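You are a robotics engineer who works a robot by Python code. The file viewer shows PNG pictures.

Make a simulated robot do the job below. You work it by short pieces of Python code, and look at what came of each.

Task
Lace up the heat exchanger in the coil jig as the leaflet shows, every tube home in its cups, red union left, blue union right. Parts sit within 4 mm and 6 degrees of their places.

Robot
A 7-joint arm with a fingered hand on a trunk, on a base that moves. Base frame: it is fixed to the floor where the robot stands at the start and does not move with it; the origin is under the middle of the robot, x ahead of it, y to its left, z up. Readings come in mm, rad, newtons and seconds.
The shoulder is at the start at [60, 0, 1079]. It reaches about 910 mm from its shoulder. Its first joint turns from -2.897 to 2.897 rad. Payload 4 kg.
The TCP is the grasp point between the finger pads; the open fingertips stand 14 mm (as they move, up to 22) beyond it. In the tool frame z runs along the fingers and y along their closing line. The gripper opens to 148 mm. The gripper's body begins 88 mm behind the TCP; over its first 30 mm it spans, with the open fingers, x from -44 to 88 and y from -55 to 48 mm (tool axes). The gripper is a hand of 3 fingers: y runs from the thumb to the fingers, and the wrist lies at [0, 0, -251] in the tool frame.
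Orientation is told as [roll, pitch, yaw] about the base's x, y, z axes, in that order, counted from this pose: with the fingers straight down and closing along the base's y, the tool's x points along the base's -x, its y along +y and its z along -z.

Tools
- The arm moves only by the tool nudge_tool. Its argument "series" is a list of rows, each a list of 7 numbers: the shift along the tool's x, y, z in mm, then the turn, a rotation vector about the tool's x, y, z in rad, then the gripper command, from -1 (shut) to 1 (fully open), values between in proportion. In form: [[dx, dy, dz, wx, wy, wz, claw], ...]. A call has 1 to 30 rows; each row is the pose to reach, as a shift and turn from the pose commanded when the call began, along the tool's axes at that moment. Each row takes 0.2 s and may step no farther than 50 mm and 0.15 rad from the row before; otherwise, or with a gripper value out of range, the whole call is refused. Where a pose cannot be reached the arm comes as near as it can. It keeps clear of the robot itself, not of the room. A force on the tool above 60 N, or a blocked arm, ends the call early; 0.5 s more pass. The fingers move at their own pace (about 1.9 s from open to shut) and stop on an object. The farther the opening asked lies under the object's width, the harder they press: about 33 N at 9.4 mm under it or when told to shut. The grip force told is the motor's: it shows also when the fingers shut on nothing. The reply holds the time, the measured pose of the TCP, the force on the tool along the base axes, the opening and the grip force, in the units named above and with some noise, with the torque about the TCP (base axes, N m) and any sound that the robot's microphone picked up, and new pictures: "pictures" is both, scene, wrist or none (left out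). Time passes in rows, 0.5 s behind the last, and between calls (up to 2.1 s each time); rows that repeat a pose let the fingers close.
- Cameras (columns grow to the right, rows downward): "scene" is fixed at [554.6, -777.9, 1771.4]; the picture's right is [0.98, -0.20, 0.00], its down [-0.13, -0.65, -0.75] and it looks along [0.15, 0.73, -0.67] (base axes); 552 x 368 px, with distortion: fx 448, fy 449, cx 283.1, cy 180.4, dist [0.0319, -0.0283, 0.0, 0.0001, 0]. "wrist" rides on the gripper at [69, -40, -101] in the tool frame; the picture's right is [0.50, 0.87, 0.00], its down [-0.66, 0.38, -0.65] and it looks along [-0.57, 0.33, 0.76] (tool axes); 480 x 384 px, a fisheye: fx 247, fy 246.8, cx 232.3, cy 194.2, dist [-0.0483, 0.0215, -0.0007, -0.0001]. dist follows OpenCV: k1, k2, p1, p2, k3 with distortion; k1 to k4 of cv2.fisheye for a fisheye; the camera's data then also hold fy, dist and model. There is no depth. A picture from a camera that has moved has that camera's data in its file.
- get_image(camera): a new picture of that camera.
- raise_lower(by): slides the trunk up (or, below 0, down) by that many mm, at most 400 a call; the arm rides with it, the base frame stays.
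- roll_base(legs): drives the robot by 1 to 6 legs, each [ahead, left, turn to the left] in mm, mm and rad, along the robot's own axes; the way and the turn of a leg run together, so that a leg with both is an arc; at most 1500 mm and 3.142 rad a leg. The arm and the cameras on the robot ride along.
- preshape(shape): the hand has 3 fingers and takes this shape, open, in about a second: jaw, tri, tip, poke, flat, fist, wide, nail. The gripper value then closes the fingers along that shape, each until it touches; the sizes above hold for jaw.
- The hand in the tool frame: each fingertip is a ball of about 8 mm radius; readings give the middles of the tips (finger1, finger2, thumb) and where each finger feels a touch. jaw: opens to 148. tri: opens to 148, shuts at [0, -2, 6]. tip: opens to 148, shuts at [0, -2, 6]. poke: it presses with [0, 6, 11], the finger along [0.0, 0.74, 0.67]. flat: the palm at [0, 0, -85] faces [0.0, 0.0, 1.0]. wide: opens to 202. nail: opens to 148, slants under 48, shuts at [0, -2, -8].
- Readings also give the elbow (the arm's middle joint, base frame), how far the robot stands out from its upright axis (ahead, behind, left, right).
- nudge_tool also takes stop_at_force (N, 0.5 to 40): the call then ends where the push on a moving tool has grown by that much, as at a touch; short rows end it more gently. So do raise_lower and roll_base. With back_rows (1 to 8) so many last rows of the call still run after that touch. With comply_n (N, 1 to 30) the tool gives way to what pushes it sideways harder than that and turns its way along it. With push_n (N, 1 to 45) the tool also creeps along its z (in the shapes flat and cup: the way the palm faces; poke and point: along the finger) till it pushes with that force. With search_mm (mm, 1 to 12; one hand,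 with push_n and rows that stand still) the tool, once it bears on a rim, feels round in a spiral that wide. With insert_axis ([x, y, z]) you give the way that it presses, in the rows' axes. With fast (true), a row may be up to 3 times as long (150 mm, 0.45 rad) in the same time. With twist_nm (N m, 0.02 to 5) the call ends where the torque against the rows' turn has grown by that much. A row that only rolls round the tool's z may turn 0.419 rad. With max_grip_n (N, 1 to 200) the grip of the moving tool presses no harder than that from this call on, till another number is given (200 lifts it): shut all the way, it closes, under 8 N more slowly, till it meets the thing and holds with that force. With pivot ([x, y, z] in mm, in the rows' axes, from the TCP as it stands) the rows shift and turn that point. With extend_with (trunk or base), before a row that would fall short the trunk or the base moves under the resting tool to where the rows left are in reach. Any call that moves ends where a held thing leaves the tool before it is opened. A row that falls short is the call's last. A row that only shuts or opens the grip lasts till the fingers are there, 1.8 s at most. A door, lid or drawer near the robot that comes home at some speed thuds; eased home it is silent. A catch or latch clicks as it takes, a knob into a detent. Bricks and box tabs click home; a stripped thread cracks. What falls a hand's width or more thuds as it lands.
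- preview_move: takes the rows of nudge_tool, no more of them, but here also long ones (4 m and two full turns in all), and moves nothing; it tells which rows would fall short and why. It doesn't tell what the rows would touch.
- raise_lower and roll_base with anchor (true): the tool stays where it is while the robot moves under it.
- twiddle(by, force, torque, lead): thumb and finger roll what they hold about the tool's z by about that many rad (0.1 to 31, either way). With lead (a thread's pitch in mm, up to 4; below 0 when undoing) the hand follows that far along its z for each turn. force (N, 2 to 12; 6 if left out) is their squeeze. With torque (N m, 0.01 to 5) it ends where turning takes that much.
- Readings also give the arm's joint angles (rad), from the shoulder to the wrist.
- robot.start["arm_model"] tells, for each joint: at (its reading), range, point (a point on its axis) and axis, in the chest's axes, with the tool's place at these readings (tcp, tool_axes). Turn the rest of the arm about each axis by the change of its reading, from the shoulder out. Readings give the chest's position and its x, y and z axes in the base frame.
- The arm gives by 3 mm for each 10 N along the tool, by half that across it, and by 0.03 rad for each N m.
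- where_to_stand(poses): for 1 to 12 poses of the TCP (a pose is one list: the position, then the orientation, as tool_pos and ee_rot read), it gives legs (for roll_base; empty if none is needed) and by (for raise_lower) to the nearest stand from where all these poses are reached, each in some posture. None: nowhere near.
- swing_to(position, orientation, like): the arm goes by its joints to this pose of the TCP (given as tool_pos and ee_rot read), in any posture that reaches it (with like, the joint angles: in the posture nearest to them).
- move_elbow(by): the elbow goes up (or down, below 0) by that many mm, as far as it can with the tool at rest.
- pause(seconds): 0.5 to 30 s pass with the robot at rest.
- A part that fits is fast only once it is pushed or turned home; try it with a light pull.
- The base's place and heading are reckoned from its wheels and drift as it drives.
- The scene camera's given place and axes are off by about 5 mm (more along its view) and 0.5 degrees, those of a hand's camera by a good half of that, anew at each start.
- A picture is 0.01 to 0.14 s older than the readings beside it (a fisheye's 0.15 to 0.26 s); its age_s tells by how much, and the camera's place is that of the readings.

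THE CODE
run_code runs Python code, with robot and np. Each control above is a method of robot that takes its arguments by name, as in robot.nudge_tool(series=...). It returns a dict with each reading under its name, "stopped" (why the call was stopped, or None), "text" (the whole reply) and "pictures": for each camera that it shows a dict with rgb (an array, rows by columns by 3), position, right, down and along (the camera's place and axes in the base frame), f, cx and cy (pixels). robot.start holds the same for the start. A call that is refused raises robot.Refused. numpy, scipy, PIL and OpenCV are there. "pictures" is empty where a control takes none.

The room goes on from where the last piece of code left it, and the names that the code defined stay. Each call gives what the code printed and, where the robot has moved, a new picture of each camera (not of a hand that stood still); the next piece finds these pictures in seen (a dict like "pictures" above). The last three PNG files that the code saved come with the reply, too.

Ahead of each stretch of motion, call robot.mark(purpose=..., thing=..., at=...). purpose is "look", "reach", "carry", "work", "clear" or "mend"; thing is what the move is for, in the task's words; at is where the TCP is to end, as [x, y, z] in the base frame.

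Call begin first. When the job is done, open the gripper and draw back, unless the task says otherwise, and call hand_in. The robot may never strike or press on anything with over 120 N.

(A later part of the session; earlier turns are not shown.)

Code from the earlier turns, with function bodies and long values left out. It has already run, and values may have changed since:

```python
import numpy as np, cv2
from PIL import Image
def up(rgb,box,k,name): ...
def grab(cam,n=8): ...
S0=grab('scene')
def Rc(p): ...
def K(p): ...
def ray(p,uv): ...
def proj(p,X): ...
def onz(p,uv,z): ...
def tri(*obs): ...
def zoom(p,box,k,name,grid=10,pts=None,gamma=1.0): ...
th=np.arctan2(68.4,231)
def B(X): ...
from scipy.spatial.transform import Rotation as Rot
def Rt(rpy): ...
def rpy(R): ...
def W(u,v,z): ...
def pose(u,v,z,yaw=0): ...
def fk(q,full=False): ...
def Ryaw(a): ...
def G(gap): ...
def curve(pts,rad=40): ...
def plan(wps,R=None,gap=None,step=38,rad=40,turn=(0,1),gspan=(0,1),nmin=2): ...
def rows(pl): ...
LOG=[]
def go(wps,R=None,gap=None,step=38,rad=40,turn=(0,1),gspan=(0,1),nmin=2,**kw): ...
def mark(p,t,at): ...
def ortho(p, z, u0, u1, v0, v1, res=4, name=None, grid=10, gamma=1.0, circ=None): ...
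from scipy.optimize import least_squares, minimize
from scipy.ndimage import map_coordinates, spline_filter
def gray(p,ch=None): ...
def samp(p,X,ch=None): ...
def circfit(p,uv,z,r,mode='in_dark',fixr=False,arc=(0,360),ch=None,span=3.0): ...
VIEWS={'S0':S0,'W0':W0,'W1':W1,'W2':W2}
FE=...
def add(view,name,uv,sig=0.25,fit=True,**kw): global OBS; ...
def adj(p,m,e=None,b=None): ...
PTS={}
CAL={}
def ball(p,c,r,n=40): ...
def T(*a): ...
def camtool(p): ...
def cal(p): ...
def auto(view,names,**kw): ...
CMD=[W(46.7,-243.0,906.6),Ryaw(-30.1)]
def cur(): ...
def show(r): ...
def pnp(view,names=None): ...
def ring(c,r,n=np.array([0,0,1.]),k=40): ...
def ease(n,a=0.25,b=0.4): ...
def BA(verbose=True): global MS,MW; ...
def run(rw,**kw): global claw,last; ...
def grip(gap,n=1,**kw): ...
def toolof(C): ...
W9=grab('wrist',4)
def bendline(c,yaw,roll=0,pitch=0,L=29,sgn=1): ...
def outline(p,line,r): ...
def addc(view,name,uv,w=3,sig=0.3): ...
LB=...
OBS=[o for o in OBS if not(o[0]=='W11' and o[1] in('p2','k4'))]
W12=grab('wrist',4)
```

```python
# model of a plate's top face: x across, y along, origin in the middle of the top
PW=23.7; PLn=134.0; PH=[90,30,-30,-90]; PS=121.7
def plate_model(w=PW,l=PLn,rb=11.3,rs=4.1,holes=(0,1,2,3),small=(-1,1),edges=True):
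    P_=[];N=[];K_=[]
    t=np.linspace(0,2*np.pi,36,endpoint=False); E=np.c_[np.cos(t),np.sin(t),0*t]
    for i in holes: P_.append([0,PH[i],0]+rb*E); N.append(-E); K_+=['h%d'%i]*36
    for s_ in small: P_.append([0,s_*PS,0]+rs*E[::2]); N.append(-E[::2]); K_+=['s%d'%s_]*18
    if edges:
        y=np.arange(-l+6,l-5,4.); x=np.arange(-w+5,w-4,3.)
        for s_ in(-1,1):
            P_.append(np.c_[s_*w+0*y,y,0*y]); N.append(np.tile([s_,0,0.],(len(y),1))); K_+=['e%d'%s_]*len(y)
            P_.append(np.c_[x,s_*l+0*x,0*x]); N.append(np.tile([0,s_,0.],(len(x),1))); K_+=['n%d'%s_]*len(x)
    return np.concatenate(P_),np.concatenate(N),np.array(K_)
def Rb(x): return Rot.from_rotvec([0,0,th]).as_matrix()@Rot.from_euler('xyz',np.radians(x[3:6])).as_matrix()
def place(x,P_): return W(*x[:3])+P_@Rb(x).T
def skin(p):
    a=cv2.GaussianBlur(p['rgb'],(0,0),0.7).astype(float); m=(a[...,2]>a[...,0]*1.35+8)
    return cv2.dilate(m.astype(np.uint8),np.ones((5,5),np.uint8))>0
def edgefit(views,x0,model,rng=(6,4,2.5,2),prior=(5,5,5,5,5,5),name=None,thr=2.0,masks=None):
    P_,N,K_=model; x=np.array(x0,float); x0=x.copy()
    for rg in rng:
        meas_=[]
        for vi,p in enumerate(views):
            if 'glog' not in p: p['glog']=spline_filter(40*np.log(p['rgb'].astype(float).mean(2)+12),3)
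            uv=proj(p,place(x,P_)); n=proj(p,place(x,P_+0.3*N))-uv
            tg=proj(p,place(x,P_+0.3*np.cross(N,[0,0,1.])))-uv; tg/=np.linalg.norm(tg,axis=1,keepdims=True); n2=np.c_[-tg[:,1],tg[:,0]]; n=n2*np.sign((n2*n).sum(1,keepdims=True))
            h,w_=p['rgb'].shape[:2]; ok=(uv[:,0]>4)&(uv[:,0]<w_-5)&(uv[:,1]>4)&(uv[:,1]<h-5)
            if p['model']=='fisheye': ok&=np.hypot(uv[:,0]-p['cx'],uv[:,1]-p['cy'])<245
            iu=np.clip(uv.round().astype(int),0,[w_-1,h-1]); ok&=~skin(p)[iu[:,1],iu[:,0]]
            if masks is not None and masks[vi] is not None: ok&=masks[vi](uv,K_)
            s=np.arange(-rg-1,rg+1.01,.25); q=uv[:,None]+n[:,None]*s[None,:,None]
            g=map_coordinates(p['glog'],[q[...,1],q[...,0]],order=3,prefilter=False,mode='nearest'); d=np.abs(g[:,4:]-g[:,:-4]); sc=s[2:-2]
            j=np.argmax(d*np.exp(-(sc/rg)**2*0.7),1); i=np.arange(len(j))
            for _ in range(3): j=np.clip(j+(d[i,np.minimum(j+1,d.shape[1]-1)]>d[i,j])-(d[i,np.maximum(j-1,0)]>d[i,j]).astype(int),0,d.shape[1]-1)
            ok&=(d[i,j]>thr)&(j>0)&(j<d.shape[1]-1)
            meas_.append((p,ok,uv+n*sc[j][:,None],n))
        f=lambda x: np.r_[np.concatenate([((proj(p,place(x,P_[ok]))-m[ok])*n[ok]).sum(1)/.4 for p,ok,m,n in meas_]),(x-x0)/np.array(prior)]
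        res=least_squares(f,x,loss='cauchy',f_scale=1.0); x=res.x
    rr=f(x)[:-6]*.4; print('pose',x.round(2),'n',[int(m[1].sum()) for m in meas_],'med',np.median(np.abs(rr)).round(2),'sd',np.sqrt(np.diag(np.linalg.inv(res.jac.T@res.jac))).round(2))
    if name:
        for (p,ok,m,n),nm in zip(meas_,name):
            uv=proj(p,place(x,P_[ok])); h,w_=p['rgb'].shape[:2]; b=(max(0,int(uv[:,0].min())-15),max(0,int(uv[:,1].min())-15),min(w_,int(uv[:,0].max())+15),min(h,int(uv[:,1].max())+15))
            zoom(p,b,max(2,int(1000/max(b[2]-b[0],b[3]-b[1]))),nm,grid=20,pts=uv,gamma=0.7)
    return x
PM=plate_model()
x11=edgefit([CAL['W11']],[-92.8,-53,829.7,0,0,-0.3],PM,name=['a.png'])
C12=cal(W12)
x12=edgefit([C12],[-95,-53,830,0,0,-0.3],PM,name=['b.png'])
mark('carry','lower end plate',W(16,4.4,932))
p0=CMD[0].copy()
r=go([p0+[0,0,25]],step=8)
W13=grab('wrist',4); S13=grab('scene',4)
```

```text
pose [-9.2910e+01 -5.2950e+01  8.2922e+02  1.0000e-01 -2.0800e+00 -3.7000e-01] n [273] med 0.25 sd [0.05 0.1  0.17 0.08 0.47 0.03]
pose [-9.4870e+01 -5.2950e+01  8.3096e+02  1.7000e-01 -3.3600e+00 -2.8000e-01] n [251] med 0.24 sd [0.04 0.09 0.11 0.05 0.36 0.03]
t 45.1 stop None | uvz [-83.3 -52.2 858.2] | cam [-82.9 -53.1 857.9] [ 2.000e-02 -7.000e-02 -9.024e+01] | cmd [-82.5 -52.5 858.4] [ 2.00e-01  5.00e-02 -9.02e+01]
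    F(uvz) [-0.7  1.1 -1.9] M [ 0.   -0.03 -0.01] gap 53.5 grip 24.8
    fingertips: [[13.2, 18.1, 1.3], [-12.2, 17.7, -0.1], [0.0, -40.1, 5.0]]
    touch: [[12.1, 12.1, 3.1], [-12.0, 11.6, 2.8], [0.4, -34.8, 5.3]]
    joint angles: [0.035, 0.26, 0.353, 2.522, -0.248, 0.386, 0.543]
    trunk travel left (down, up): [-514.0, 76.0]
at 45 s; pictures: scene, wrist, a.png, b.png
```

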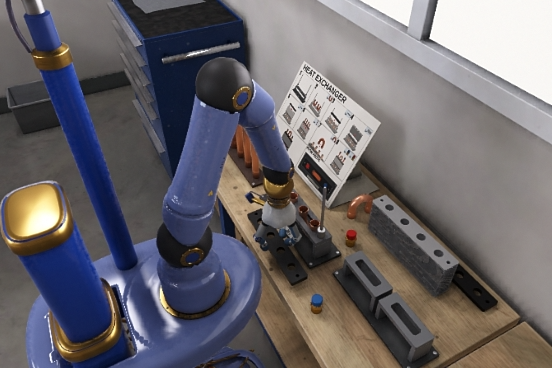

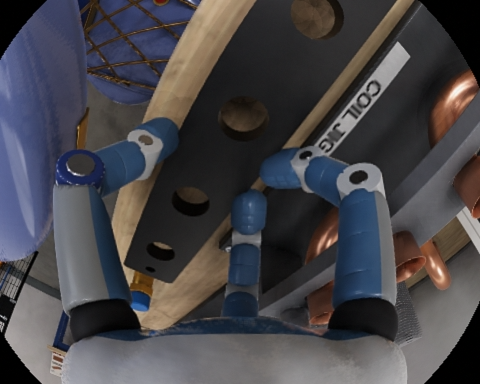

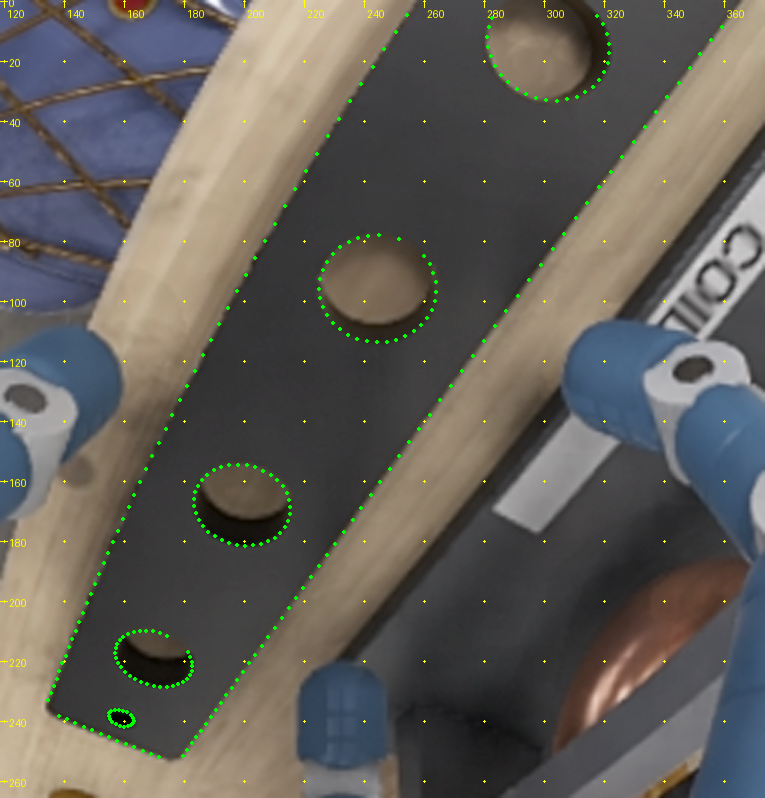

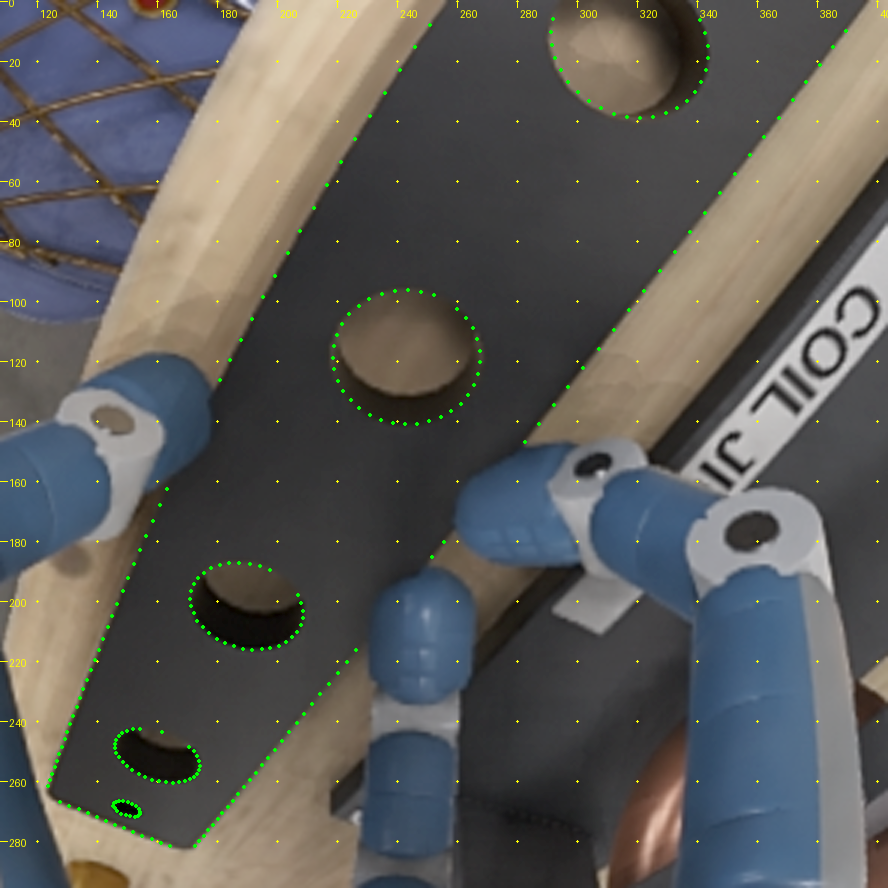

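```python
np.set_printoptions(suppress=True)
r=go([W(-75,4.4,1112),W(17.9,4.4,1112),W(17.9,4.4,1090)],R=Rt([0.002,0.001,th+np.radians(-90.0)]),step=36,rad=[45,15])
W14=grab('wrist',4); S14=grab('scene',4); VIEWS['W14']=W14
zoom(W14,(40,0,480,340),3,'a.png',grid=20,gamma=0.7); zoom(S14,(250,80,370,230),7,'b.png')
```

```text
t 48.4 stop None | uvz [  17.6    4.  1089.6] | cam [  19.     2.5 1090.4] [  0.02  -0.17 -90.27] | cmd [  17.9    4.4 1090. ] [  0.11   0.06 -90.  ]
    F(uvz) [ 0.3 -0.3 -1.9] M [ 0.01 -0.   -0.03] gap 52.8 grip 24.9
    fingertips: [[10.6, 17.5, 0.0], [-10.9, 17.3, 0.0], [0.0, -40.1, 5.7]]
    touch: [[12.1, 11.5, 2.4], [-10.7, 12.0, 3.3], [0.4, -36.7, 4.9]]
    joint angles: [0.058, 0.099, 0.45, 1.812, -0.049, 1.241, 0.412]
    trunk travel left (down, up): [-514.0, 76.0]
at 48 s; pictures: scene, wrist, a.png, b.png
```

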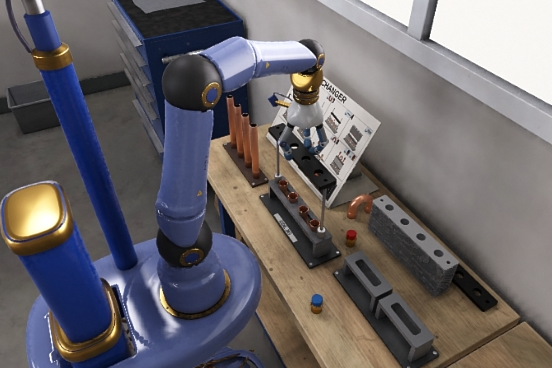

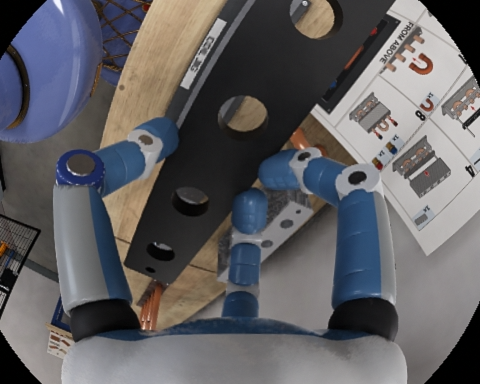

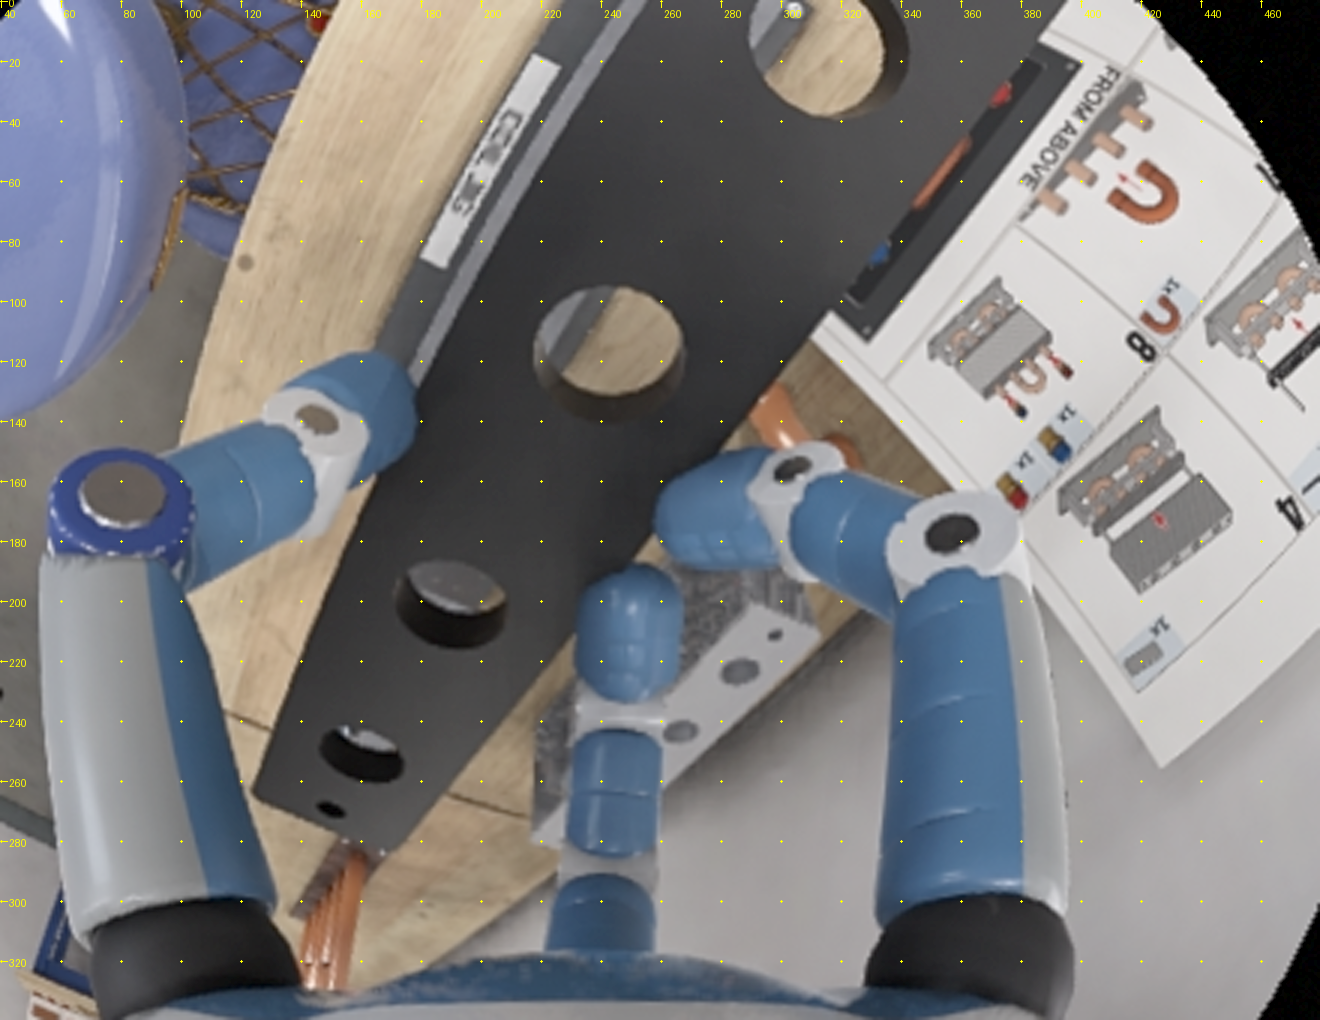

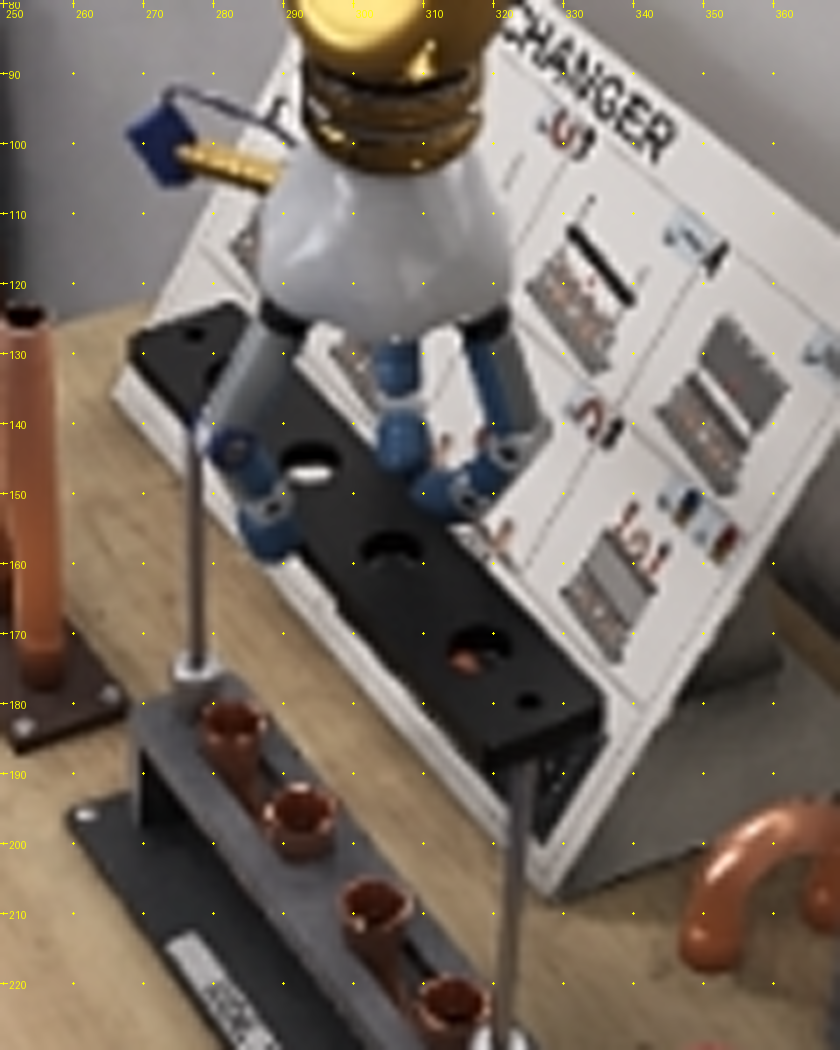

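```python
for n,uv in zip(['lFR','lBR','lFL','lBL'],[(179.5,85.5),(187.7,89),(217,17.7),(226,22)]): addc('W14',n,uv)
auto('W14',['knot1','f1','f2','fL']); FE['jBL']=(828,4,'in_bright'); add('W14','jBL',(304.3,2.7),.5,False)
add('W6','rodR',(7.3,300.7),1.0,False); add('W9','rodL',(454,305),1.0,False)
zoom(W9,(420,270,480,320),10,'c.png')
VIEWS['S14']=S14; add('S14','k1',(282.8,182.7)); add('S14','k2',(292.5,195.3))
BA(['colL','colR','rodL','rodR','lFR','f1'])
C14=CAL['W14']; CS=CAL['S14']; print(B(toolof(C14)[0]),np.degrees(rpy(toolof(C14)[1])-[0,0,th]))
x14=edgefit([C14],[6,4,1087,0,-3,0],PM,name=['a.png'])
H_=place(x14,np.array([[0,PS,0],[0,-PS,0],[0,PS,-12],[0,-PS,-12.]])); print(B(H_),proj(CS,H_[:2]))
for uv in [(277.3,127.3),(325,179.6)]:
    u2,rr,q=circfit(CS,uv,x14[2],4,'in_dark'); print(u2,q,B(onz(CS,u2,x14[2])))
```

```text
W14 knot1 [121.27  87.13] d [0.7 0.2] r 5.1 q 5.4
W14 f1 [286.27 223.51] d [-0.2 -0.1] r 10.9 q 5.3
W14 f2 [266.44 243.52] d [ 0.  -0.3] r 11.0 q 5.0
W14 fL [297.95 211.33] d [-0.6  0.2] r 4.0 q 6.1
S14 k1 [282.83 182.52] d [ 0.  -0.2] r 12.3 q 3.4
S14 k2 [292.59 195.39] d [0.1 0.1] r 13.1 q 4.3
wrist [-0.1   1.83  0.35] [-0.13 -0.05  0.08] sd [0.26 1.23 1.3 ] [0.1  0.09 0.1 ] scene [ 2.8  1.1 -6.6] [ 0.47  0.03 -0.09]
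view shifts {'W5': [-0.2, -0.4, -3.4], 'W6': [0.4, 0.3, 2.0], 'W7': [0.1, 0.8, -0.3], 'W8': [0.1, -0.0, 0.0], 'W9': [-0.5, -0.0, 0.1], 'W10': [-0.0, -0.5, -0.3], 'W11': [0.1, -1.1, -1.2], 'W14': [-0.5, 0.3, 0.7]}
colL [  6.3 125.9 915.9] [0.8 0.8 1.8] W1:0.4 W6:0.1 S0:0.2 W9:0.0 W7:0.1
colR [   5.4 -117.3  916.1] [0.7 0.4 1.6] S0:0.2 W1:0.3 W2:0.2 W3:0.0 W4:0.0 W5:0.1 W6:0.1 W9:0.2 W7:0.3
f1 [ 203.2 -143.2  926.7] [0.9 0.6 1.7] S0:0.1 W1:0.1 W0:0.4 W2:0.1 W5:0.0 W14:0.1
lFR [-41.5 -55.3 827.7] [0.8 0.5 1.8] W7:0.3 W11:0.1 W6:0.2 W9:0.2 W10:0.0 W14:0.1
rodL [   6.   125.6 1063. ] [1.5 2.7 1.8] S0:0.4 W0:0.5 W9:0.3
rodR [   6.1 -117.  1062.2] [1.  0.7 1.6] S0:0.3 W0:0.5 W1:0.3 W6:0.2
[  18.5    2.8 1091.2] [ -0.01386409  -0.19508724 -90.21004382]
pose [   6.02    3.77 1087.85   -0.27   -4.61   -0.13] n [252] med 0.25 sd [0.04 0.09 0.11 0.06 0.43 0.03]
[[   6.4  125.5 1087.3]
 [   5.7 -117.9 1088.4]
 [   7.3  125.4 1075.3]
 [   6.7 -118.  1076.5]] [[277.17614214 126.46935339]
 [325.18713432 178.93003759]]
[277.40965317 127.32931595] 4.617251426082246 [   4.7  120.9 1087.8]
[325.08859199 179.71360788] 4.229353169575012 [   4.4 -119.6 1087.8]
at 48 s; pictures: c.png, a.png
```

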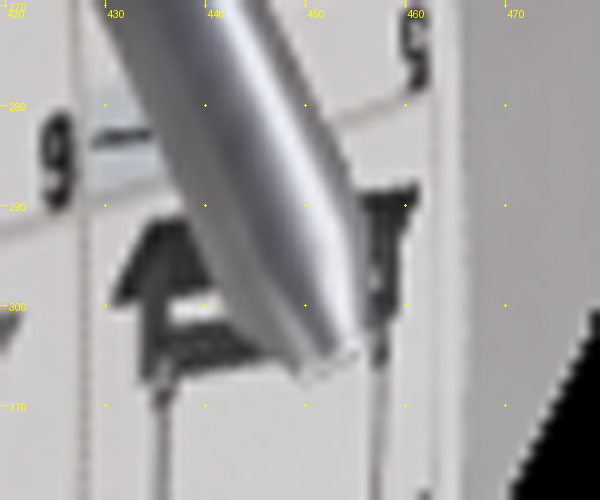

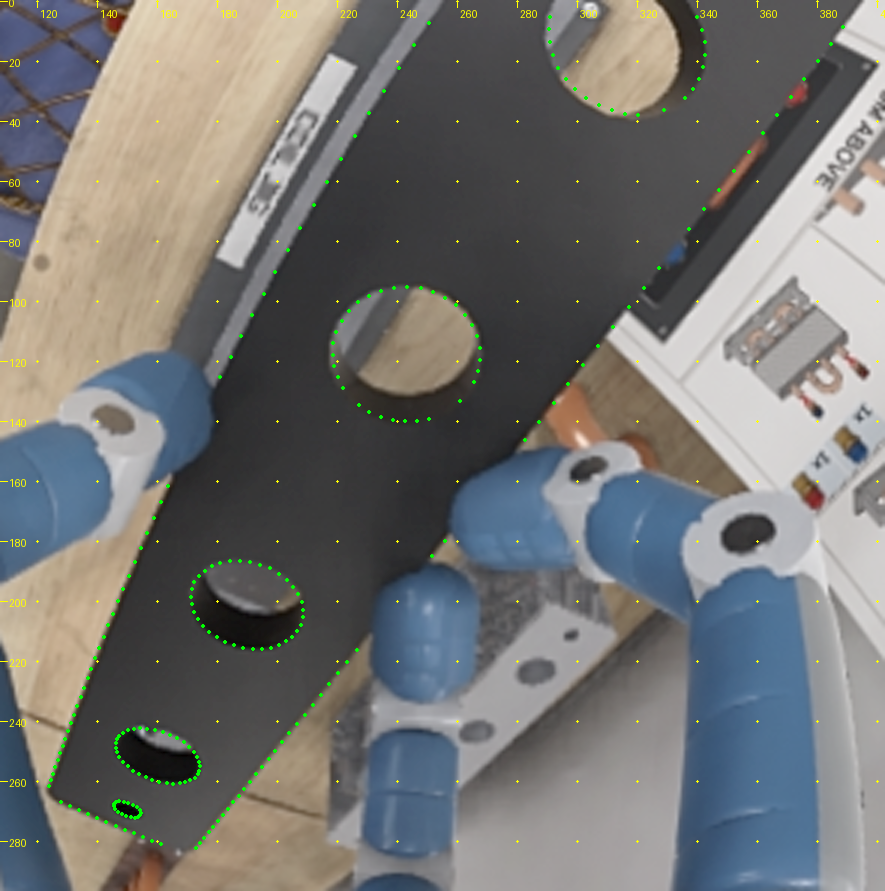

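```python
def retarget(xn,xd):
    Rd=Rb(xd)@Rb(xn).T; return W(*xd[:3])+Rd@(CMD[0]-W(*xn[:3])),Rd@CMD[1]
JC=np.array([5.9,4.3]); JY=-0.17
xn=x14.copy(); xn[4]+=2
p,R=retarget(xn,[JC[0],JC[1],1080,0,-0.5,JY]); print(B(p),np.degrees(rpy(R)-[0,0,th]))
r=go([p,p+[0,0,-40]],R=R,step=8,rad=4,turn=(0,.2),stop_at_force=2.5)
W15=grab('wrist',4); S15=grab('scene',4)
zoom(W15,(40,0,480,340),3,'a.png',grid=20,gamma=0.7); zoom(S15,(250,80,370,230),7,'b.png')
```

```text
[  17.8    4.9 1081.7] [ -1.99213052   0.33455655 -90.03502266]
t 50.3 stop stopped in row 5: the force on the tool changed by as much as was asked; the commanded pose now lies on the row's line, as far along as the tool got | uvz [  17.6    3.9 1066.2] | cam [  18.2    3.1 1065.9] [ -2.15   0.4  -90.33] | cmd [  17.8    4.9 1065.9] [ -1.99   0.33 -90.04]
    F(uvz) [ 0.7 -0.3 -1.4] M [-0.03 -0.02  0.  ] gap 52.8 grip 25.1
    fingertips: [[10.6, 17.5, 0.0], [-10.9, 17.3, 0.0], [0.0, -40.1, 5.7]]
    touch: [[10.7, 12.0, 3.7], [-11.7, 12.7, 3.2], [0.5, -36.2, 4.6]]
    joint angles: [0.058, 0.141, 0.445, 1.84, -0.044, 1.206, 0.407]
    trunk travel left (down, up): [-514.0, 76.0]
    stopped in row 5: the force on the tool changed by as much as was asked; the commanded pose now lies on the row's line, as far along as the tool got
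at 50 s; pictures: scene, wrist, a.png, b.png
```

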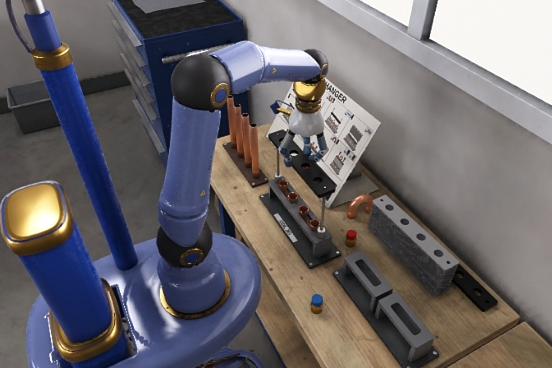

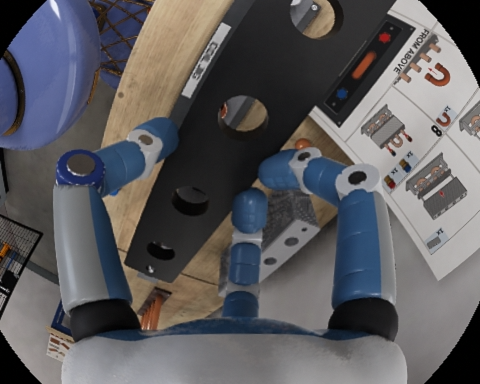

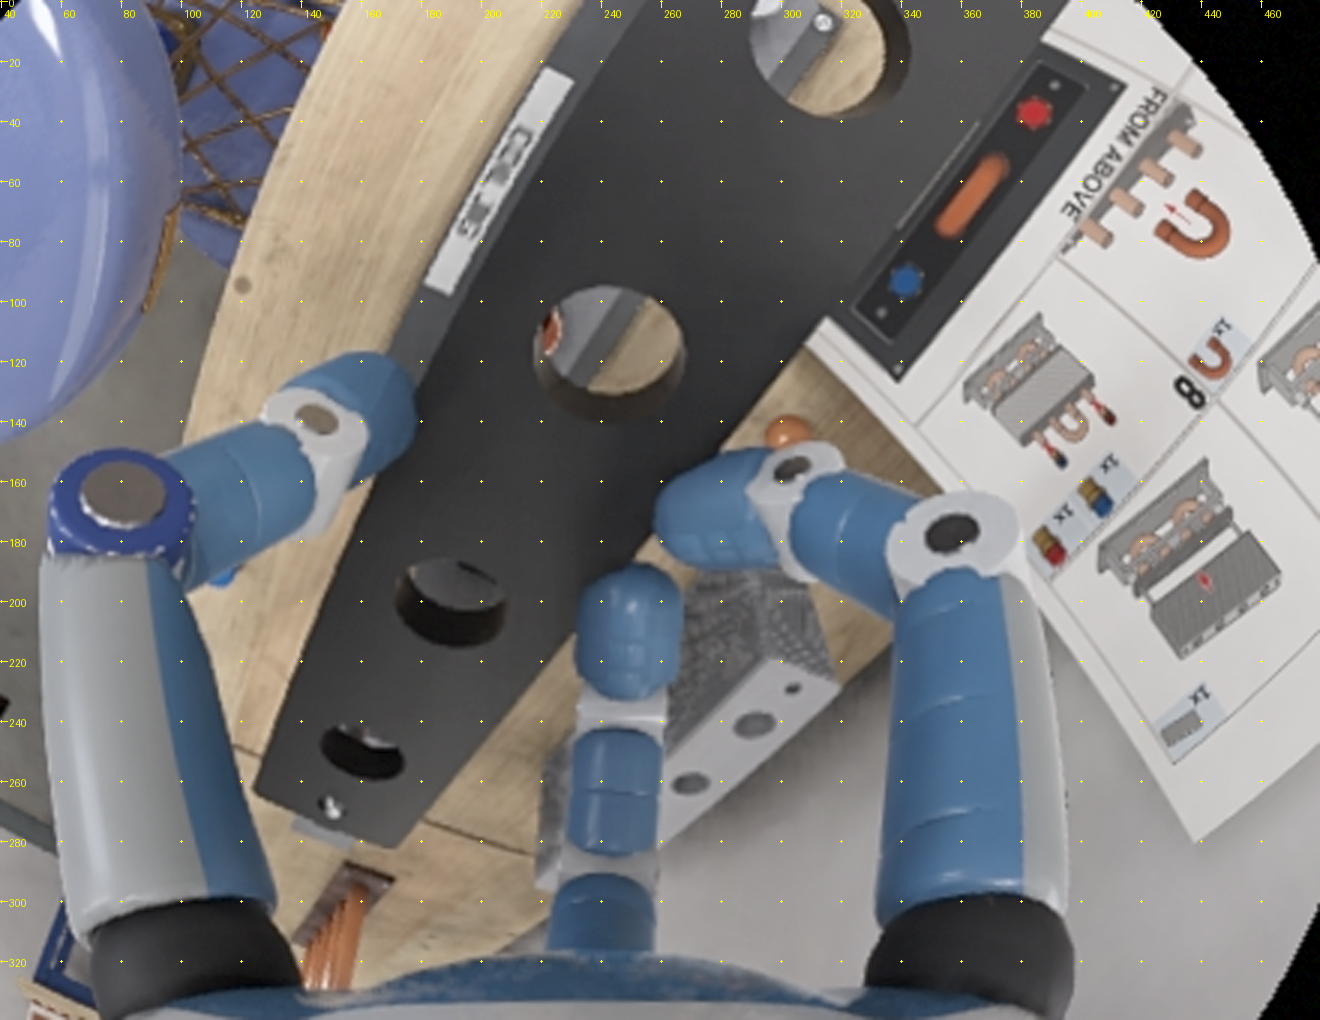

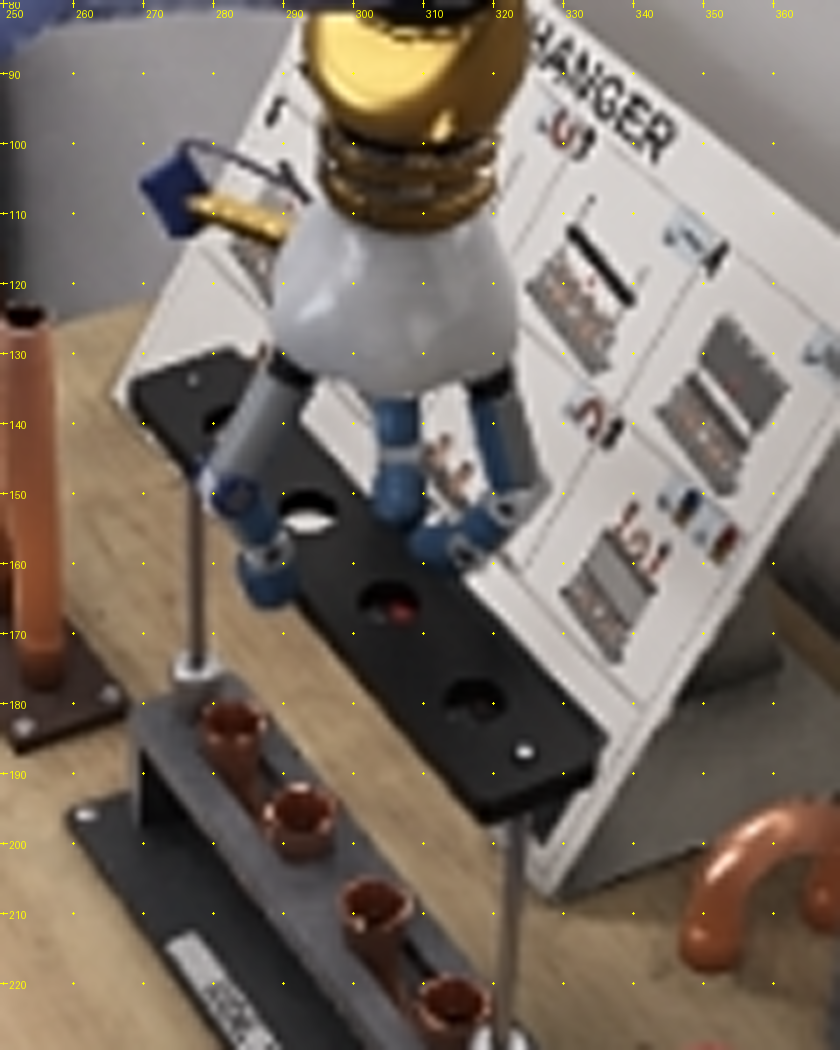

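```python
p=W(17.6,5.3,925)
r=go([p],step=14,stop_at_force=7)
W16=grab('wrist',4); S16=grab('scene',4)
zoom(S16,(250,120,370,270),7,'b.png')
```

```text
t 56.5 stop stopped in row 14: the force on the tool changed by as much as was asked; the commanded pose now lies on the row's line, as far along as the tool got | uvz [ 17.7   5.1 932.8] | cam [ 18.5   4.4 933.7] [ -2.24   0.34 -90.25] | cmd [ 17.6   5.3 933.6] [ -1.99   0.33 -90.04]
    F(uvz) [-0.5 -0.6  0.4] M [-0.02  0.05 -0.04] gap 51.9 grip 24.7
    fingertips: [[10.4, 18.2, -0.7], [-8.9, 18.3, -1.1], [0.0, -40.1, 5.7]]
    touch: [[9.5, 13.0, 2.8], [-9.1, 12.9, 3.4], [0.0, -34.5, 4.6]]
    joint angles: [-0.003, 0.337, 0.401, 2.046, -0.152, 0.822, 0.497]
    trunk travel left (down, up): [-514.0, 76.0]
    stopped in row 14: the force on the tool changed by as much as was asked; the commanded pose now lies on the row's line, as far along as the tool got
at 56 s; pictures: scene, wrist, b.png
```

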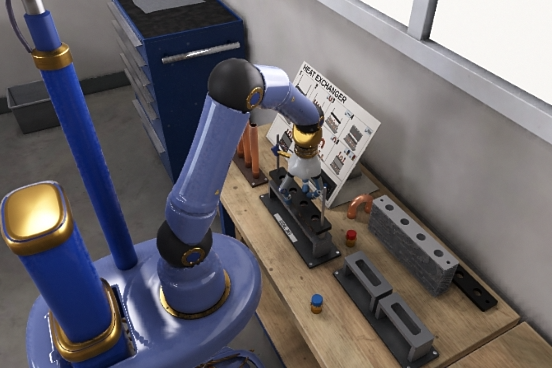

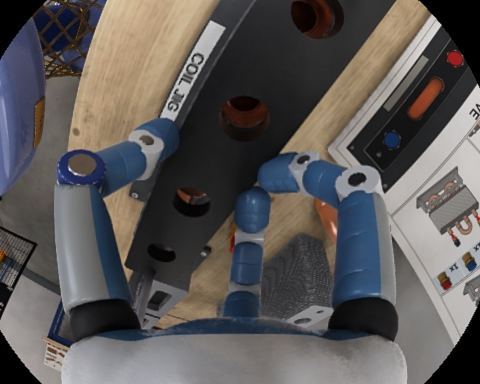

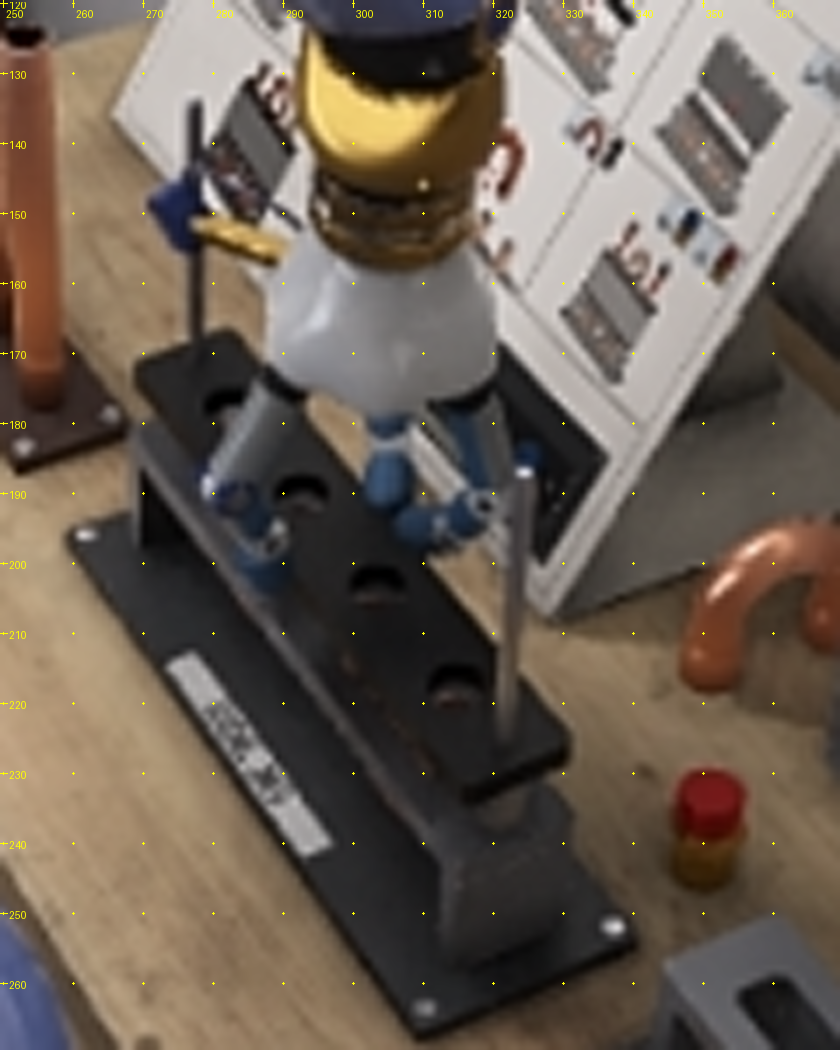

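```python
for n in ['fL','f1','f2','f3','f4','fR']: print(n,B(PTS[n]))
print('leaflet TR',T(('S0',(380.5,122.5)),('W1',(267.8,282.7))),'BR',T(('S0',(328,206.5)),('W1',(288,176))))
ortho(CAL['W2'],927,170,245,-380,-90,4,'a.png')
ortho(CAL['S0'],927,170,245,-380,-90,4,'b.png')
FM=plate_model(w=22.5,l=134,rb=11.3,rs=4)
xf=edgefit([CAL['W2'],CAL['W1'],CAL['S0']],[207,-233.3,927,0,0,2.06],FM,rng=(3,2,1.5),prior=(3,3,2,.1,.1,1),name=['c.png'])
```

```text
fL [ 201.8 -111.3  926.9]
f1 [ 203.2 -143.2  926.7]
f2 [ 205.6 -203.3  926.5]
f3 [ 207.2 -263.5  927.4]
f4 [ 209.5 -323.3  927. ]
fR [ 210.2 -355.2  927.2]
leaflet TR (array([ 268.4,   17.6, 1083.1]), [0.7, 0.7]) BR (array([109.8,   2.5, 845.2]), [0.2, 0.2])
pose [ 205.92 -233.48  927.16    0.02   -4.01    2.02] n [298, 333, 334] med 0.48 sd [0.2  0.11 0.17 0.08 0.23 0.1 ]
at 56 s; pictures: a.png, b.png, c.png
```

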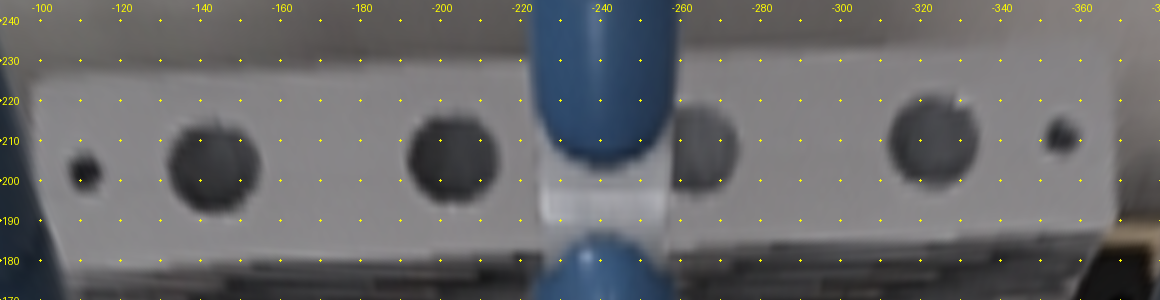

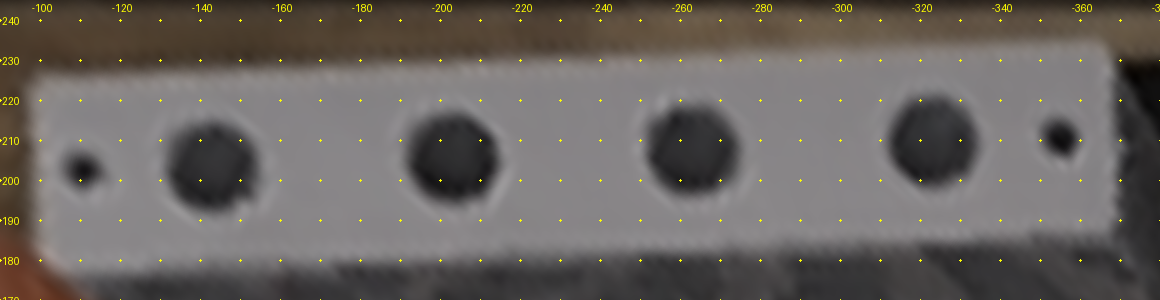

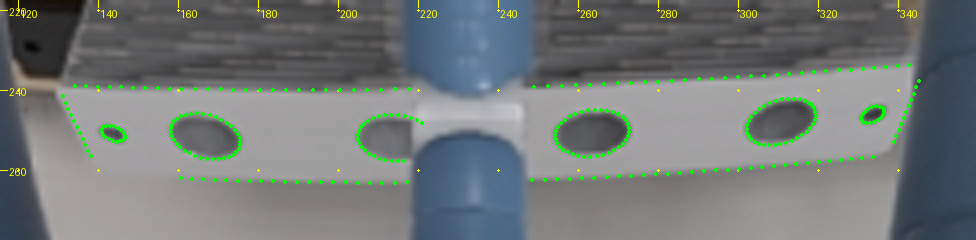

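```python
mark('clear','lower end plate',W(17.6,5.3,980))
grip(86,max_grip_n=40)
mark('reach','fin pack',W(218.6,-232.9,905))
r=go([W(17.6,5.3,985),W(130,-50,1000),W(218.6,-232.9,1000),W(218.6,-232.9,955)],R=Ryaw(-88),gap=96,step=42,rad=[25,70,30])
W17=grab('wrist',4); S17=grab('scene',4); VIEWS['W17']=W17
zoom(W17,(0,0,480,340),3,'a.png',grid=20,gamma=0.7); zoom(S17,(250,120,370,270),7,'b.png')
```

```text
t 58.2 stop None | uvz [ 17.7   5.2 932.6] | cam [ 18.6   4.5 933.5] [ -2.19   0.41 -90.23] | cmd [ 17.6   5.3 933.6] [ -1.99   0.33 -90.04]
    F(uvz) [-0.5 -0.5  0.1] M [-0.01 -0.01  0.  ] gap 86.2 grip 0.0
    mean force: [0.11, -0.01, 0.15]
    fingertips: [[44.3, 25.9, 6.0], [-42.3, 26.0, 5.7], [0.7, -52.5, 6.4]]
    joint angles: [-0.002, 0.337, 0.403, 2.047, -0.152, 0.82, 0.497]
    trunk travel left (down, up): [-514.0, 76.0]
t 61.3 stop None | uvz [ 218.2 -232.7  953.9] | cam [ 218.7 -232.9  954.6] [ -0.07  -0.03 -88.1 ] | cmd [ 218.6 -232.9  955. ] [  0.   0. -88.]
    F(uvz) [ 0.  -0.2 -0.1] M [-0.02  0.03  0.01] gap 94.8 grip 0.0
    fingertips: [[47.6, 28.1, 6.1], [-47.9, 26.7, 6.0], [-0.1, -56.2, 5.2]]
    joint angles: [0.325, 0.768, 0.253, 1.223, -0.192, 1.175, -0.099]
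    trunk travel left (down, up): [-514.0, 76.0]
at 61 s; pictures: scene, wrist, a.png, b.png
```

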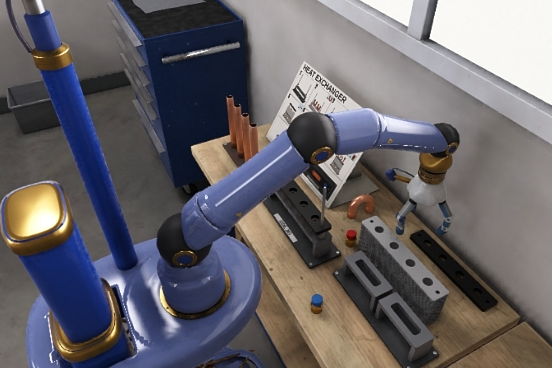

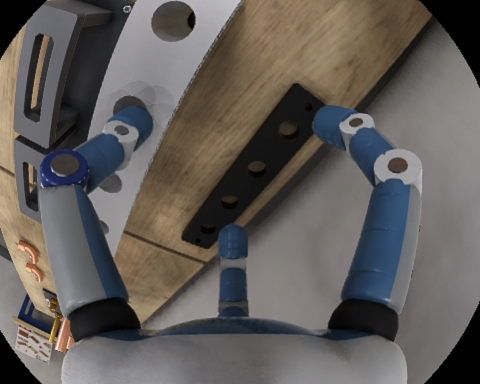

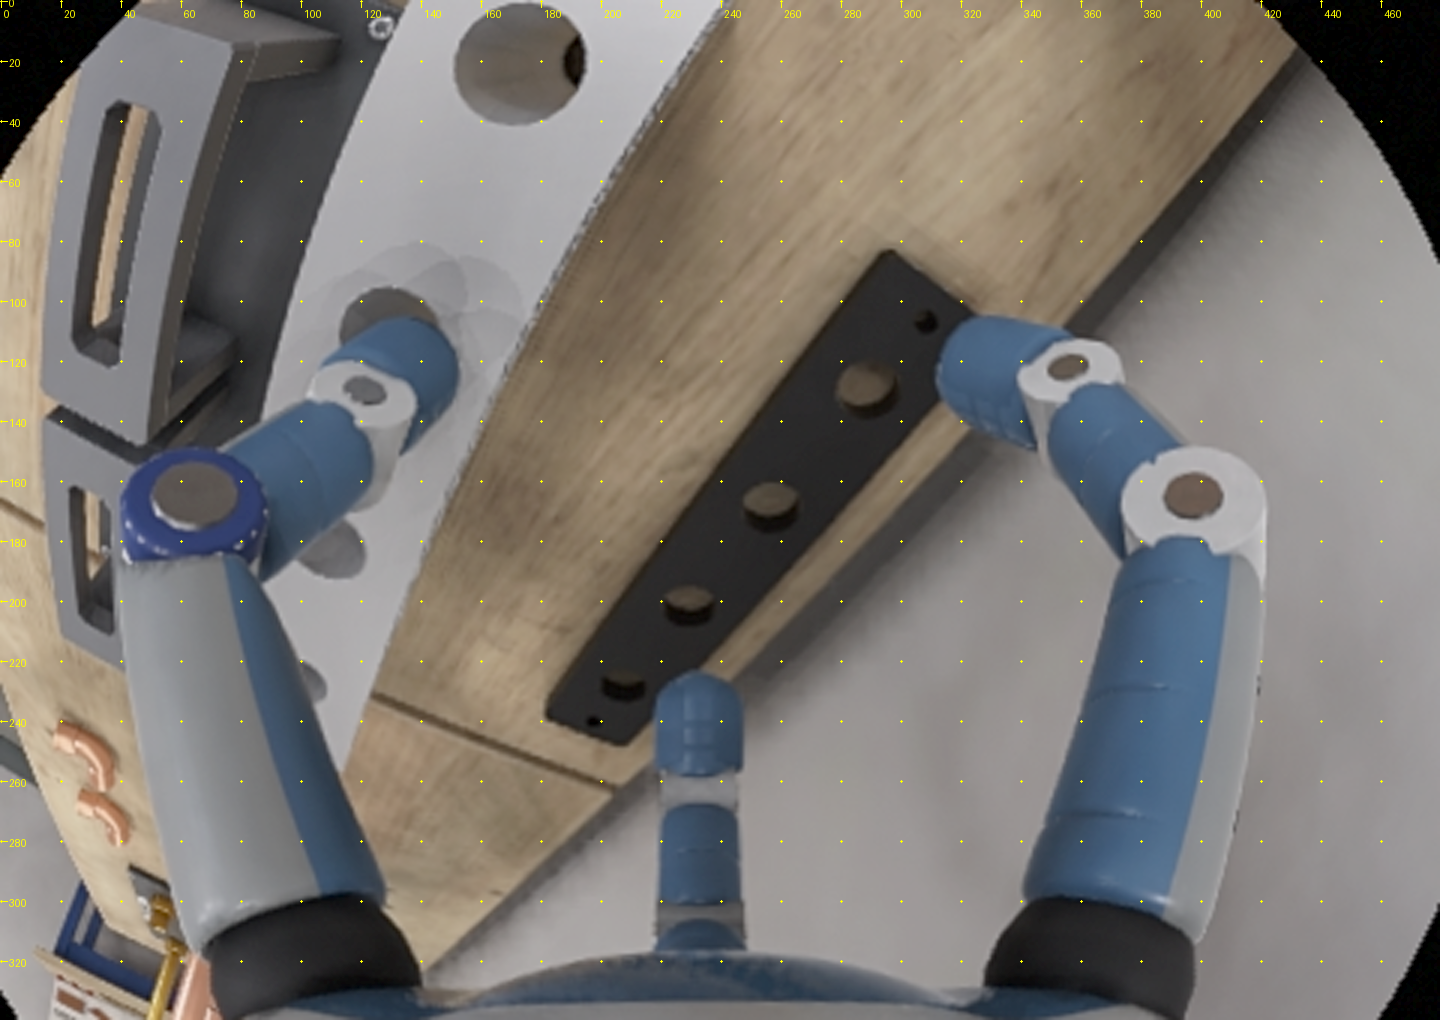

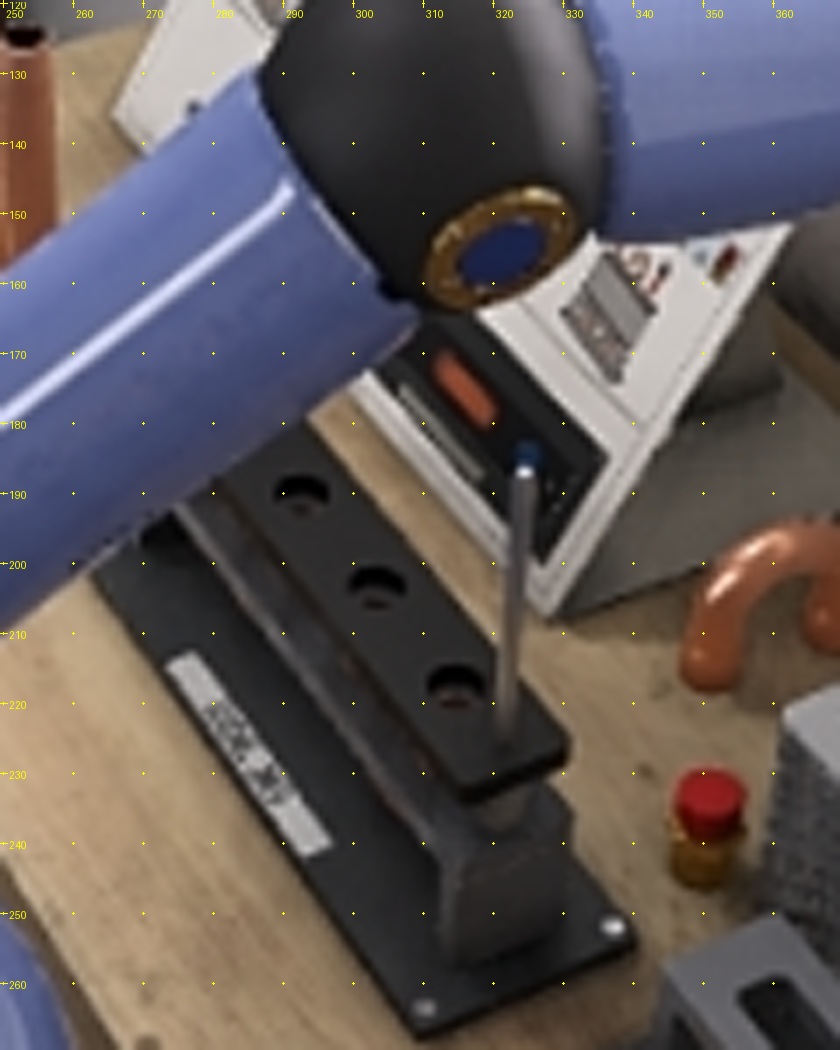

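```python
CS=adj(S17,MS)
zoom(S17,(335,190,505,345),6,'a.png')
d=np.abs(S17['rgb'].astype(int)-S0['rgb'].astype(int)).max(2); Image.fromarray(cv2.resize(np.clip(d*3,0,255).astype(np.uint8),None,fx=2,fy=2)).save('b.png')
ortho(CS,927,90,245,-420,-100,3,'c.png')
print(LOG[-1]['text'])
```

```text
t: 61.3
tool_pos: [1047.3, -83.9, 953.9]
ee_rot: [-0.003, -0.002, -1.248]
wrist_force: [0.1, -0.2, -0.1]
moment: [-0.03, 0.02, 0.01]
finger_gap: 94.8
grip_force: 0.0
shape: jaw
fingertips: [[47.6, 28.1, 6.1], [-47.9, 26.7, 6.0], [-0.1, -56.2, 5.2]]
joint angles: [0.325, 0.768, 0.253, 1.223, -0.192, 1.175, -0.099]
elbow: [743.4, -146.9, 1294.4]
joints allow a turn about the tool's z of: [3.491, -3.316]
trunk travel left (down, up): [-514.0, 76.0]
robot x, y, heading: [424.1, -163.2, 0.289]
stands out: [670.0, 343.0, 330.0, 307.0]
chest position: [423.4, -161.8, 1078.8]
chest axes: [[0.9586, 0.2847, -0.0002], [-0.2847, 0.9586, 0.0], [0.0002, 0.0, 1.0]]
at 61 s; pictures: a.png, b.png, c.png
```

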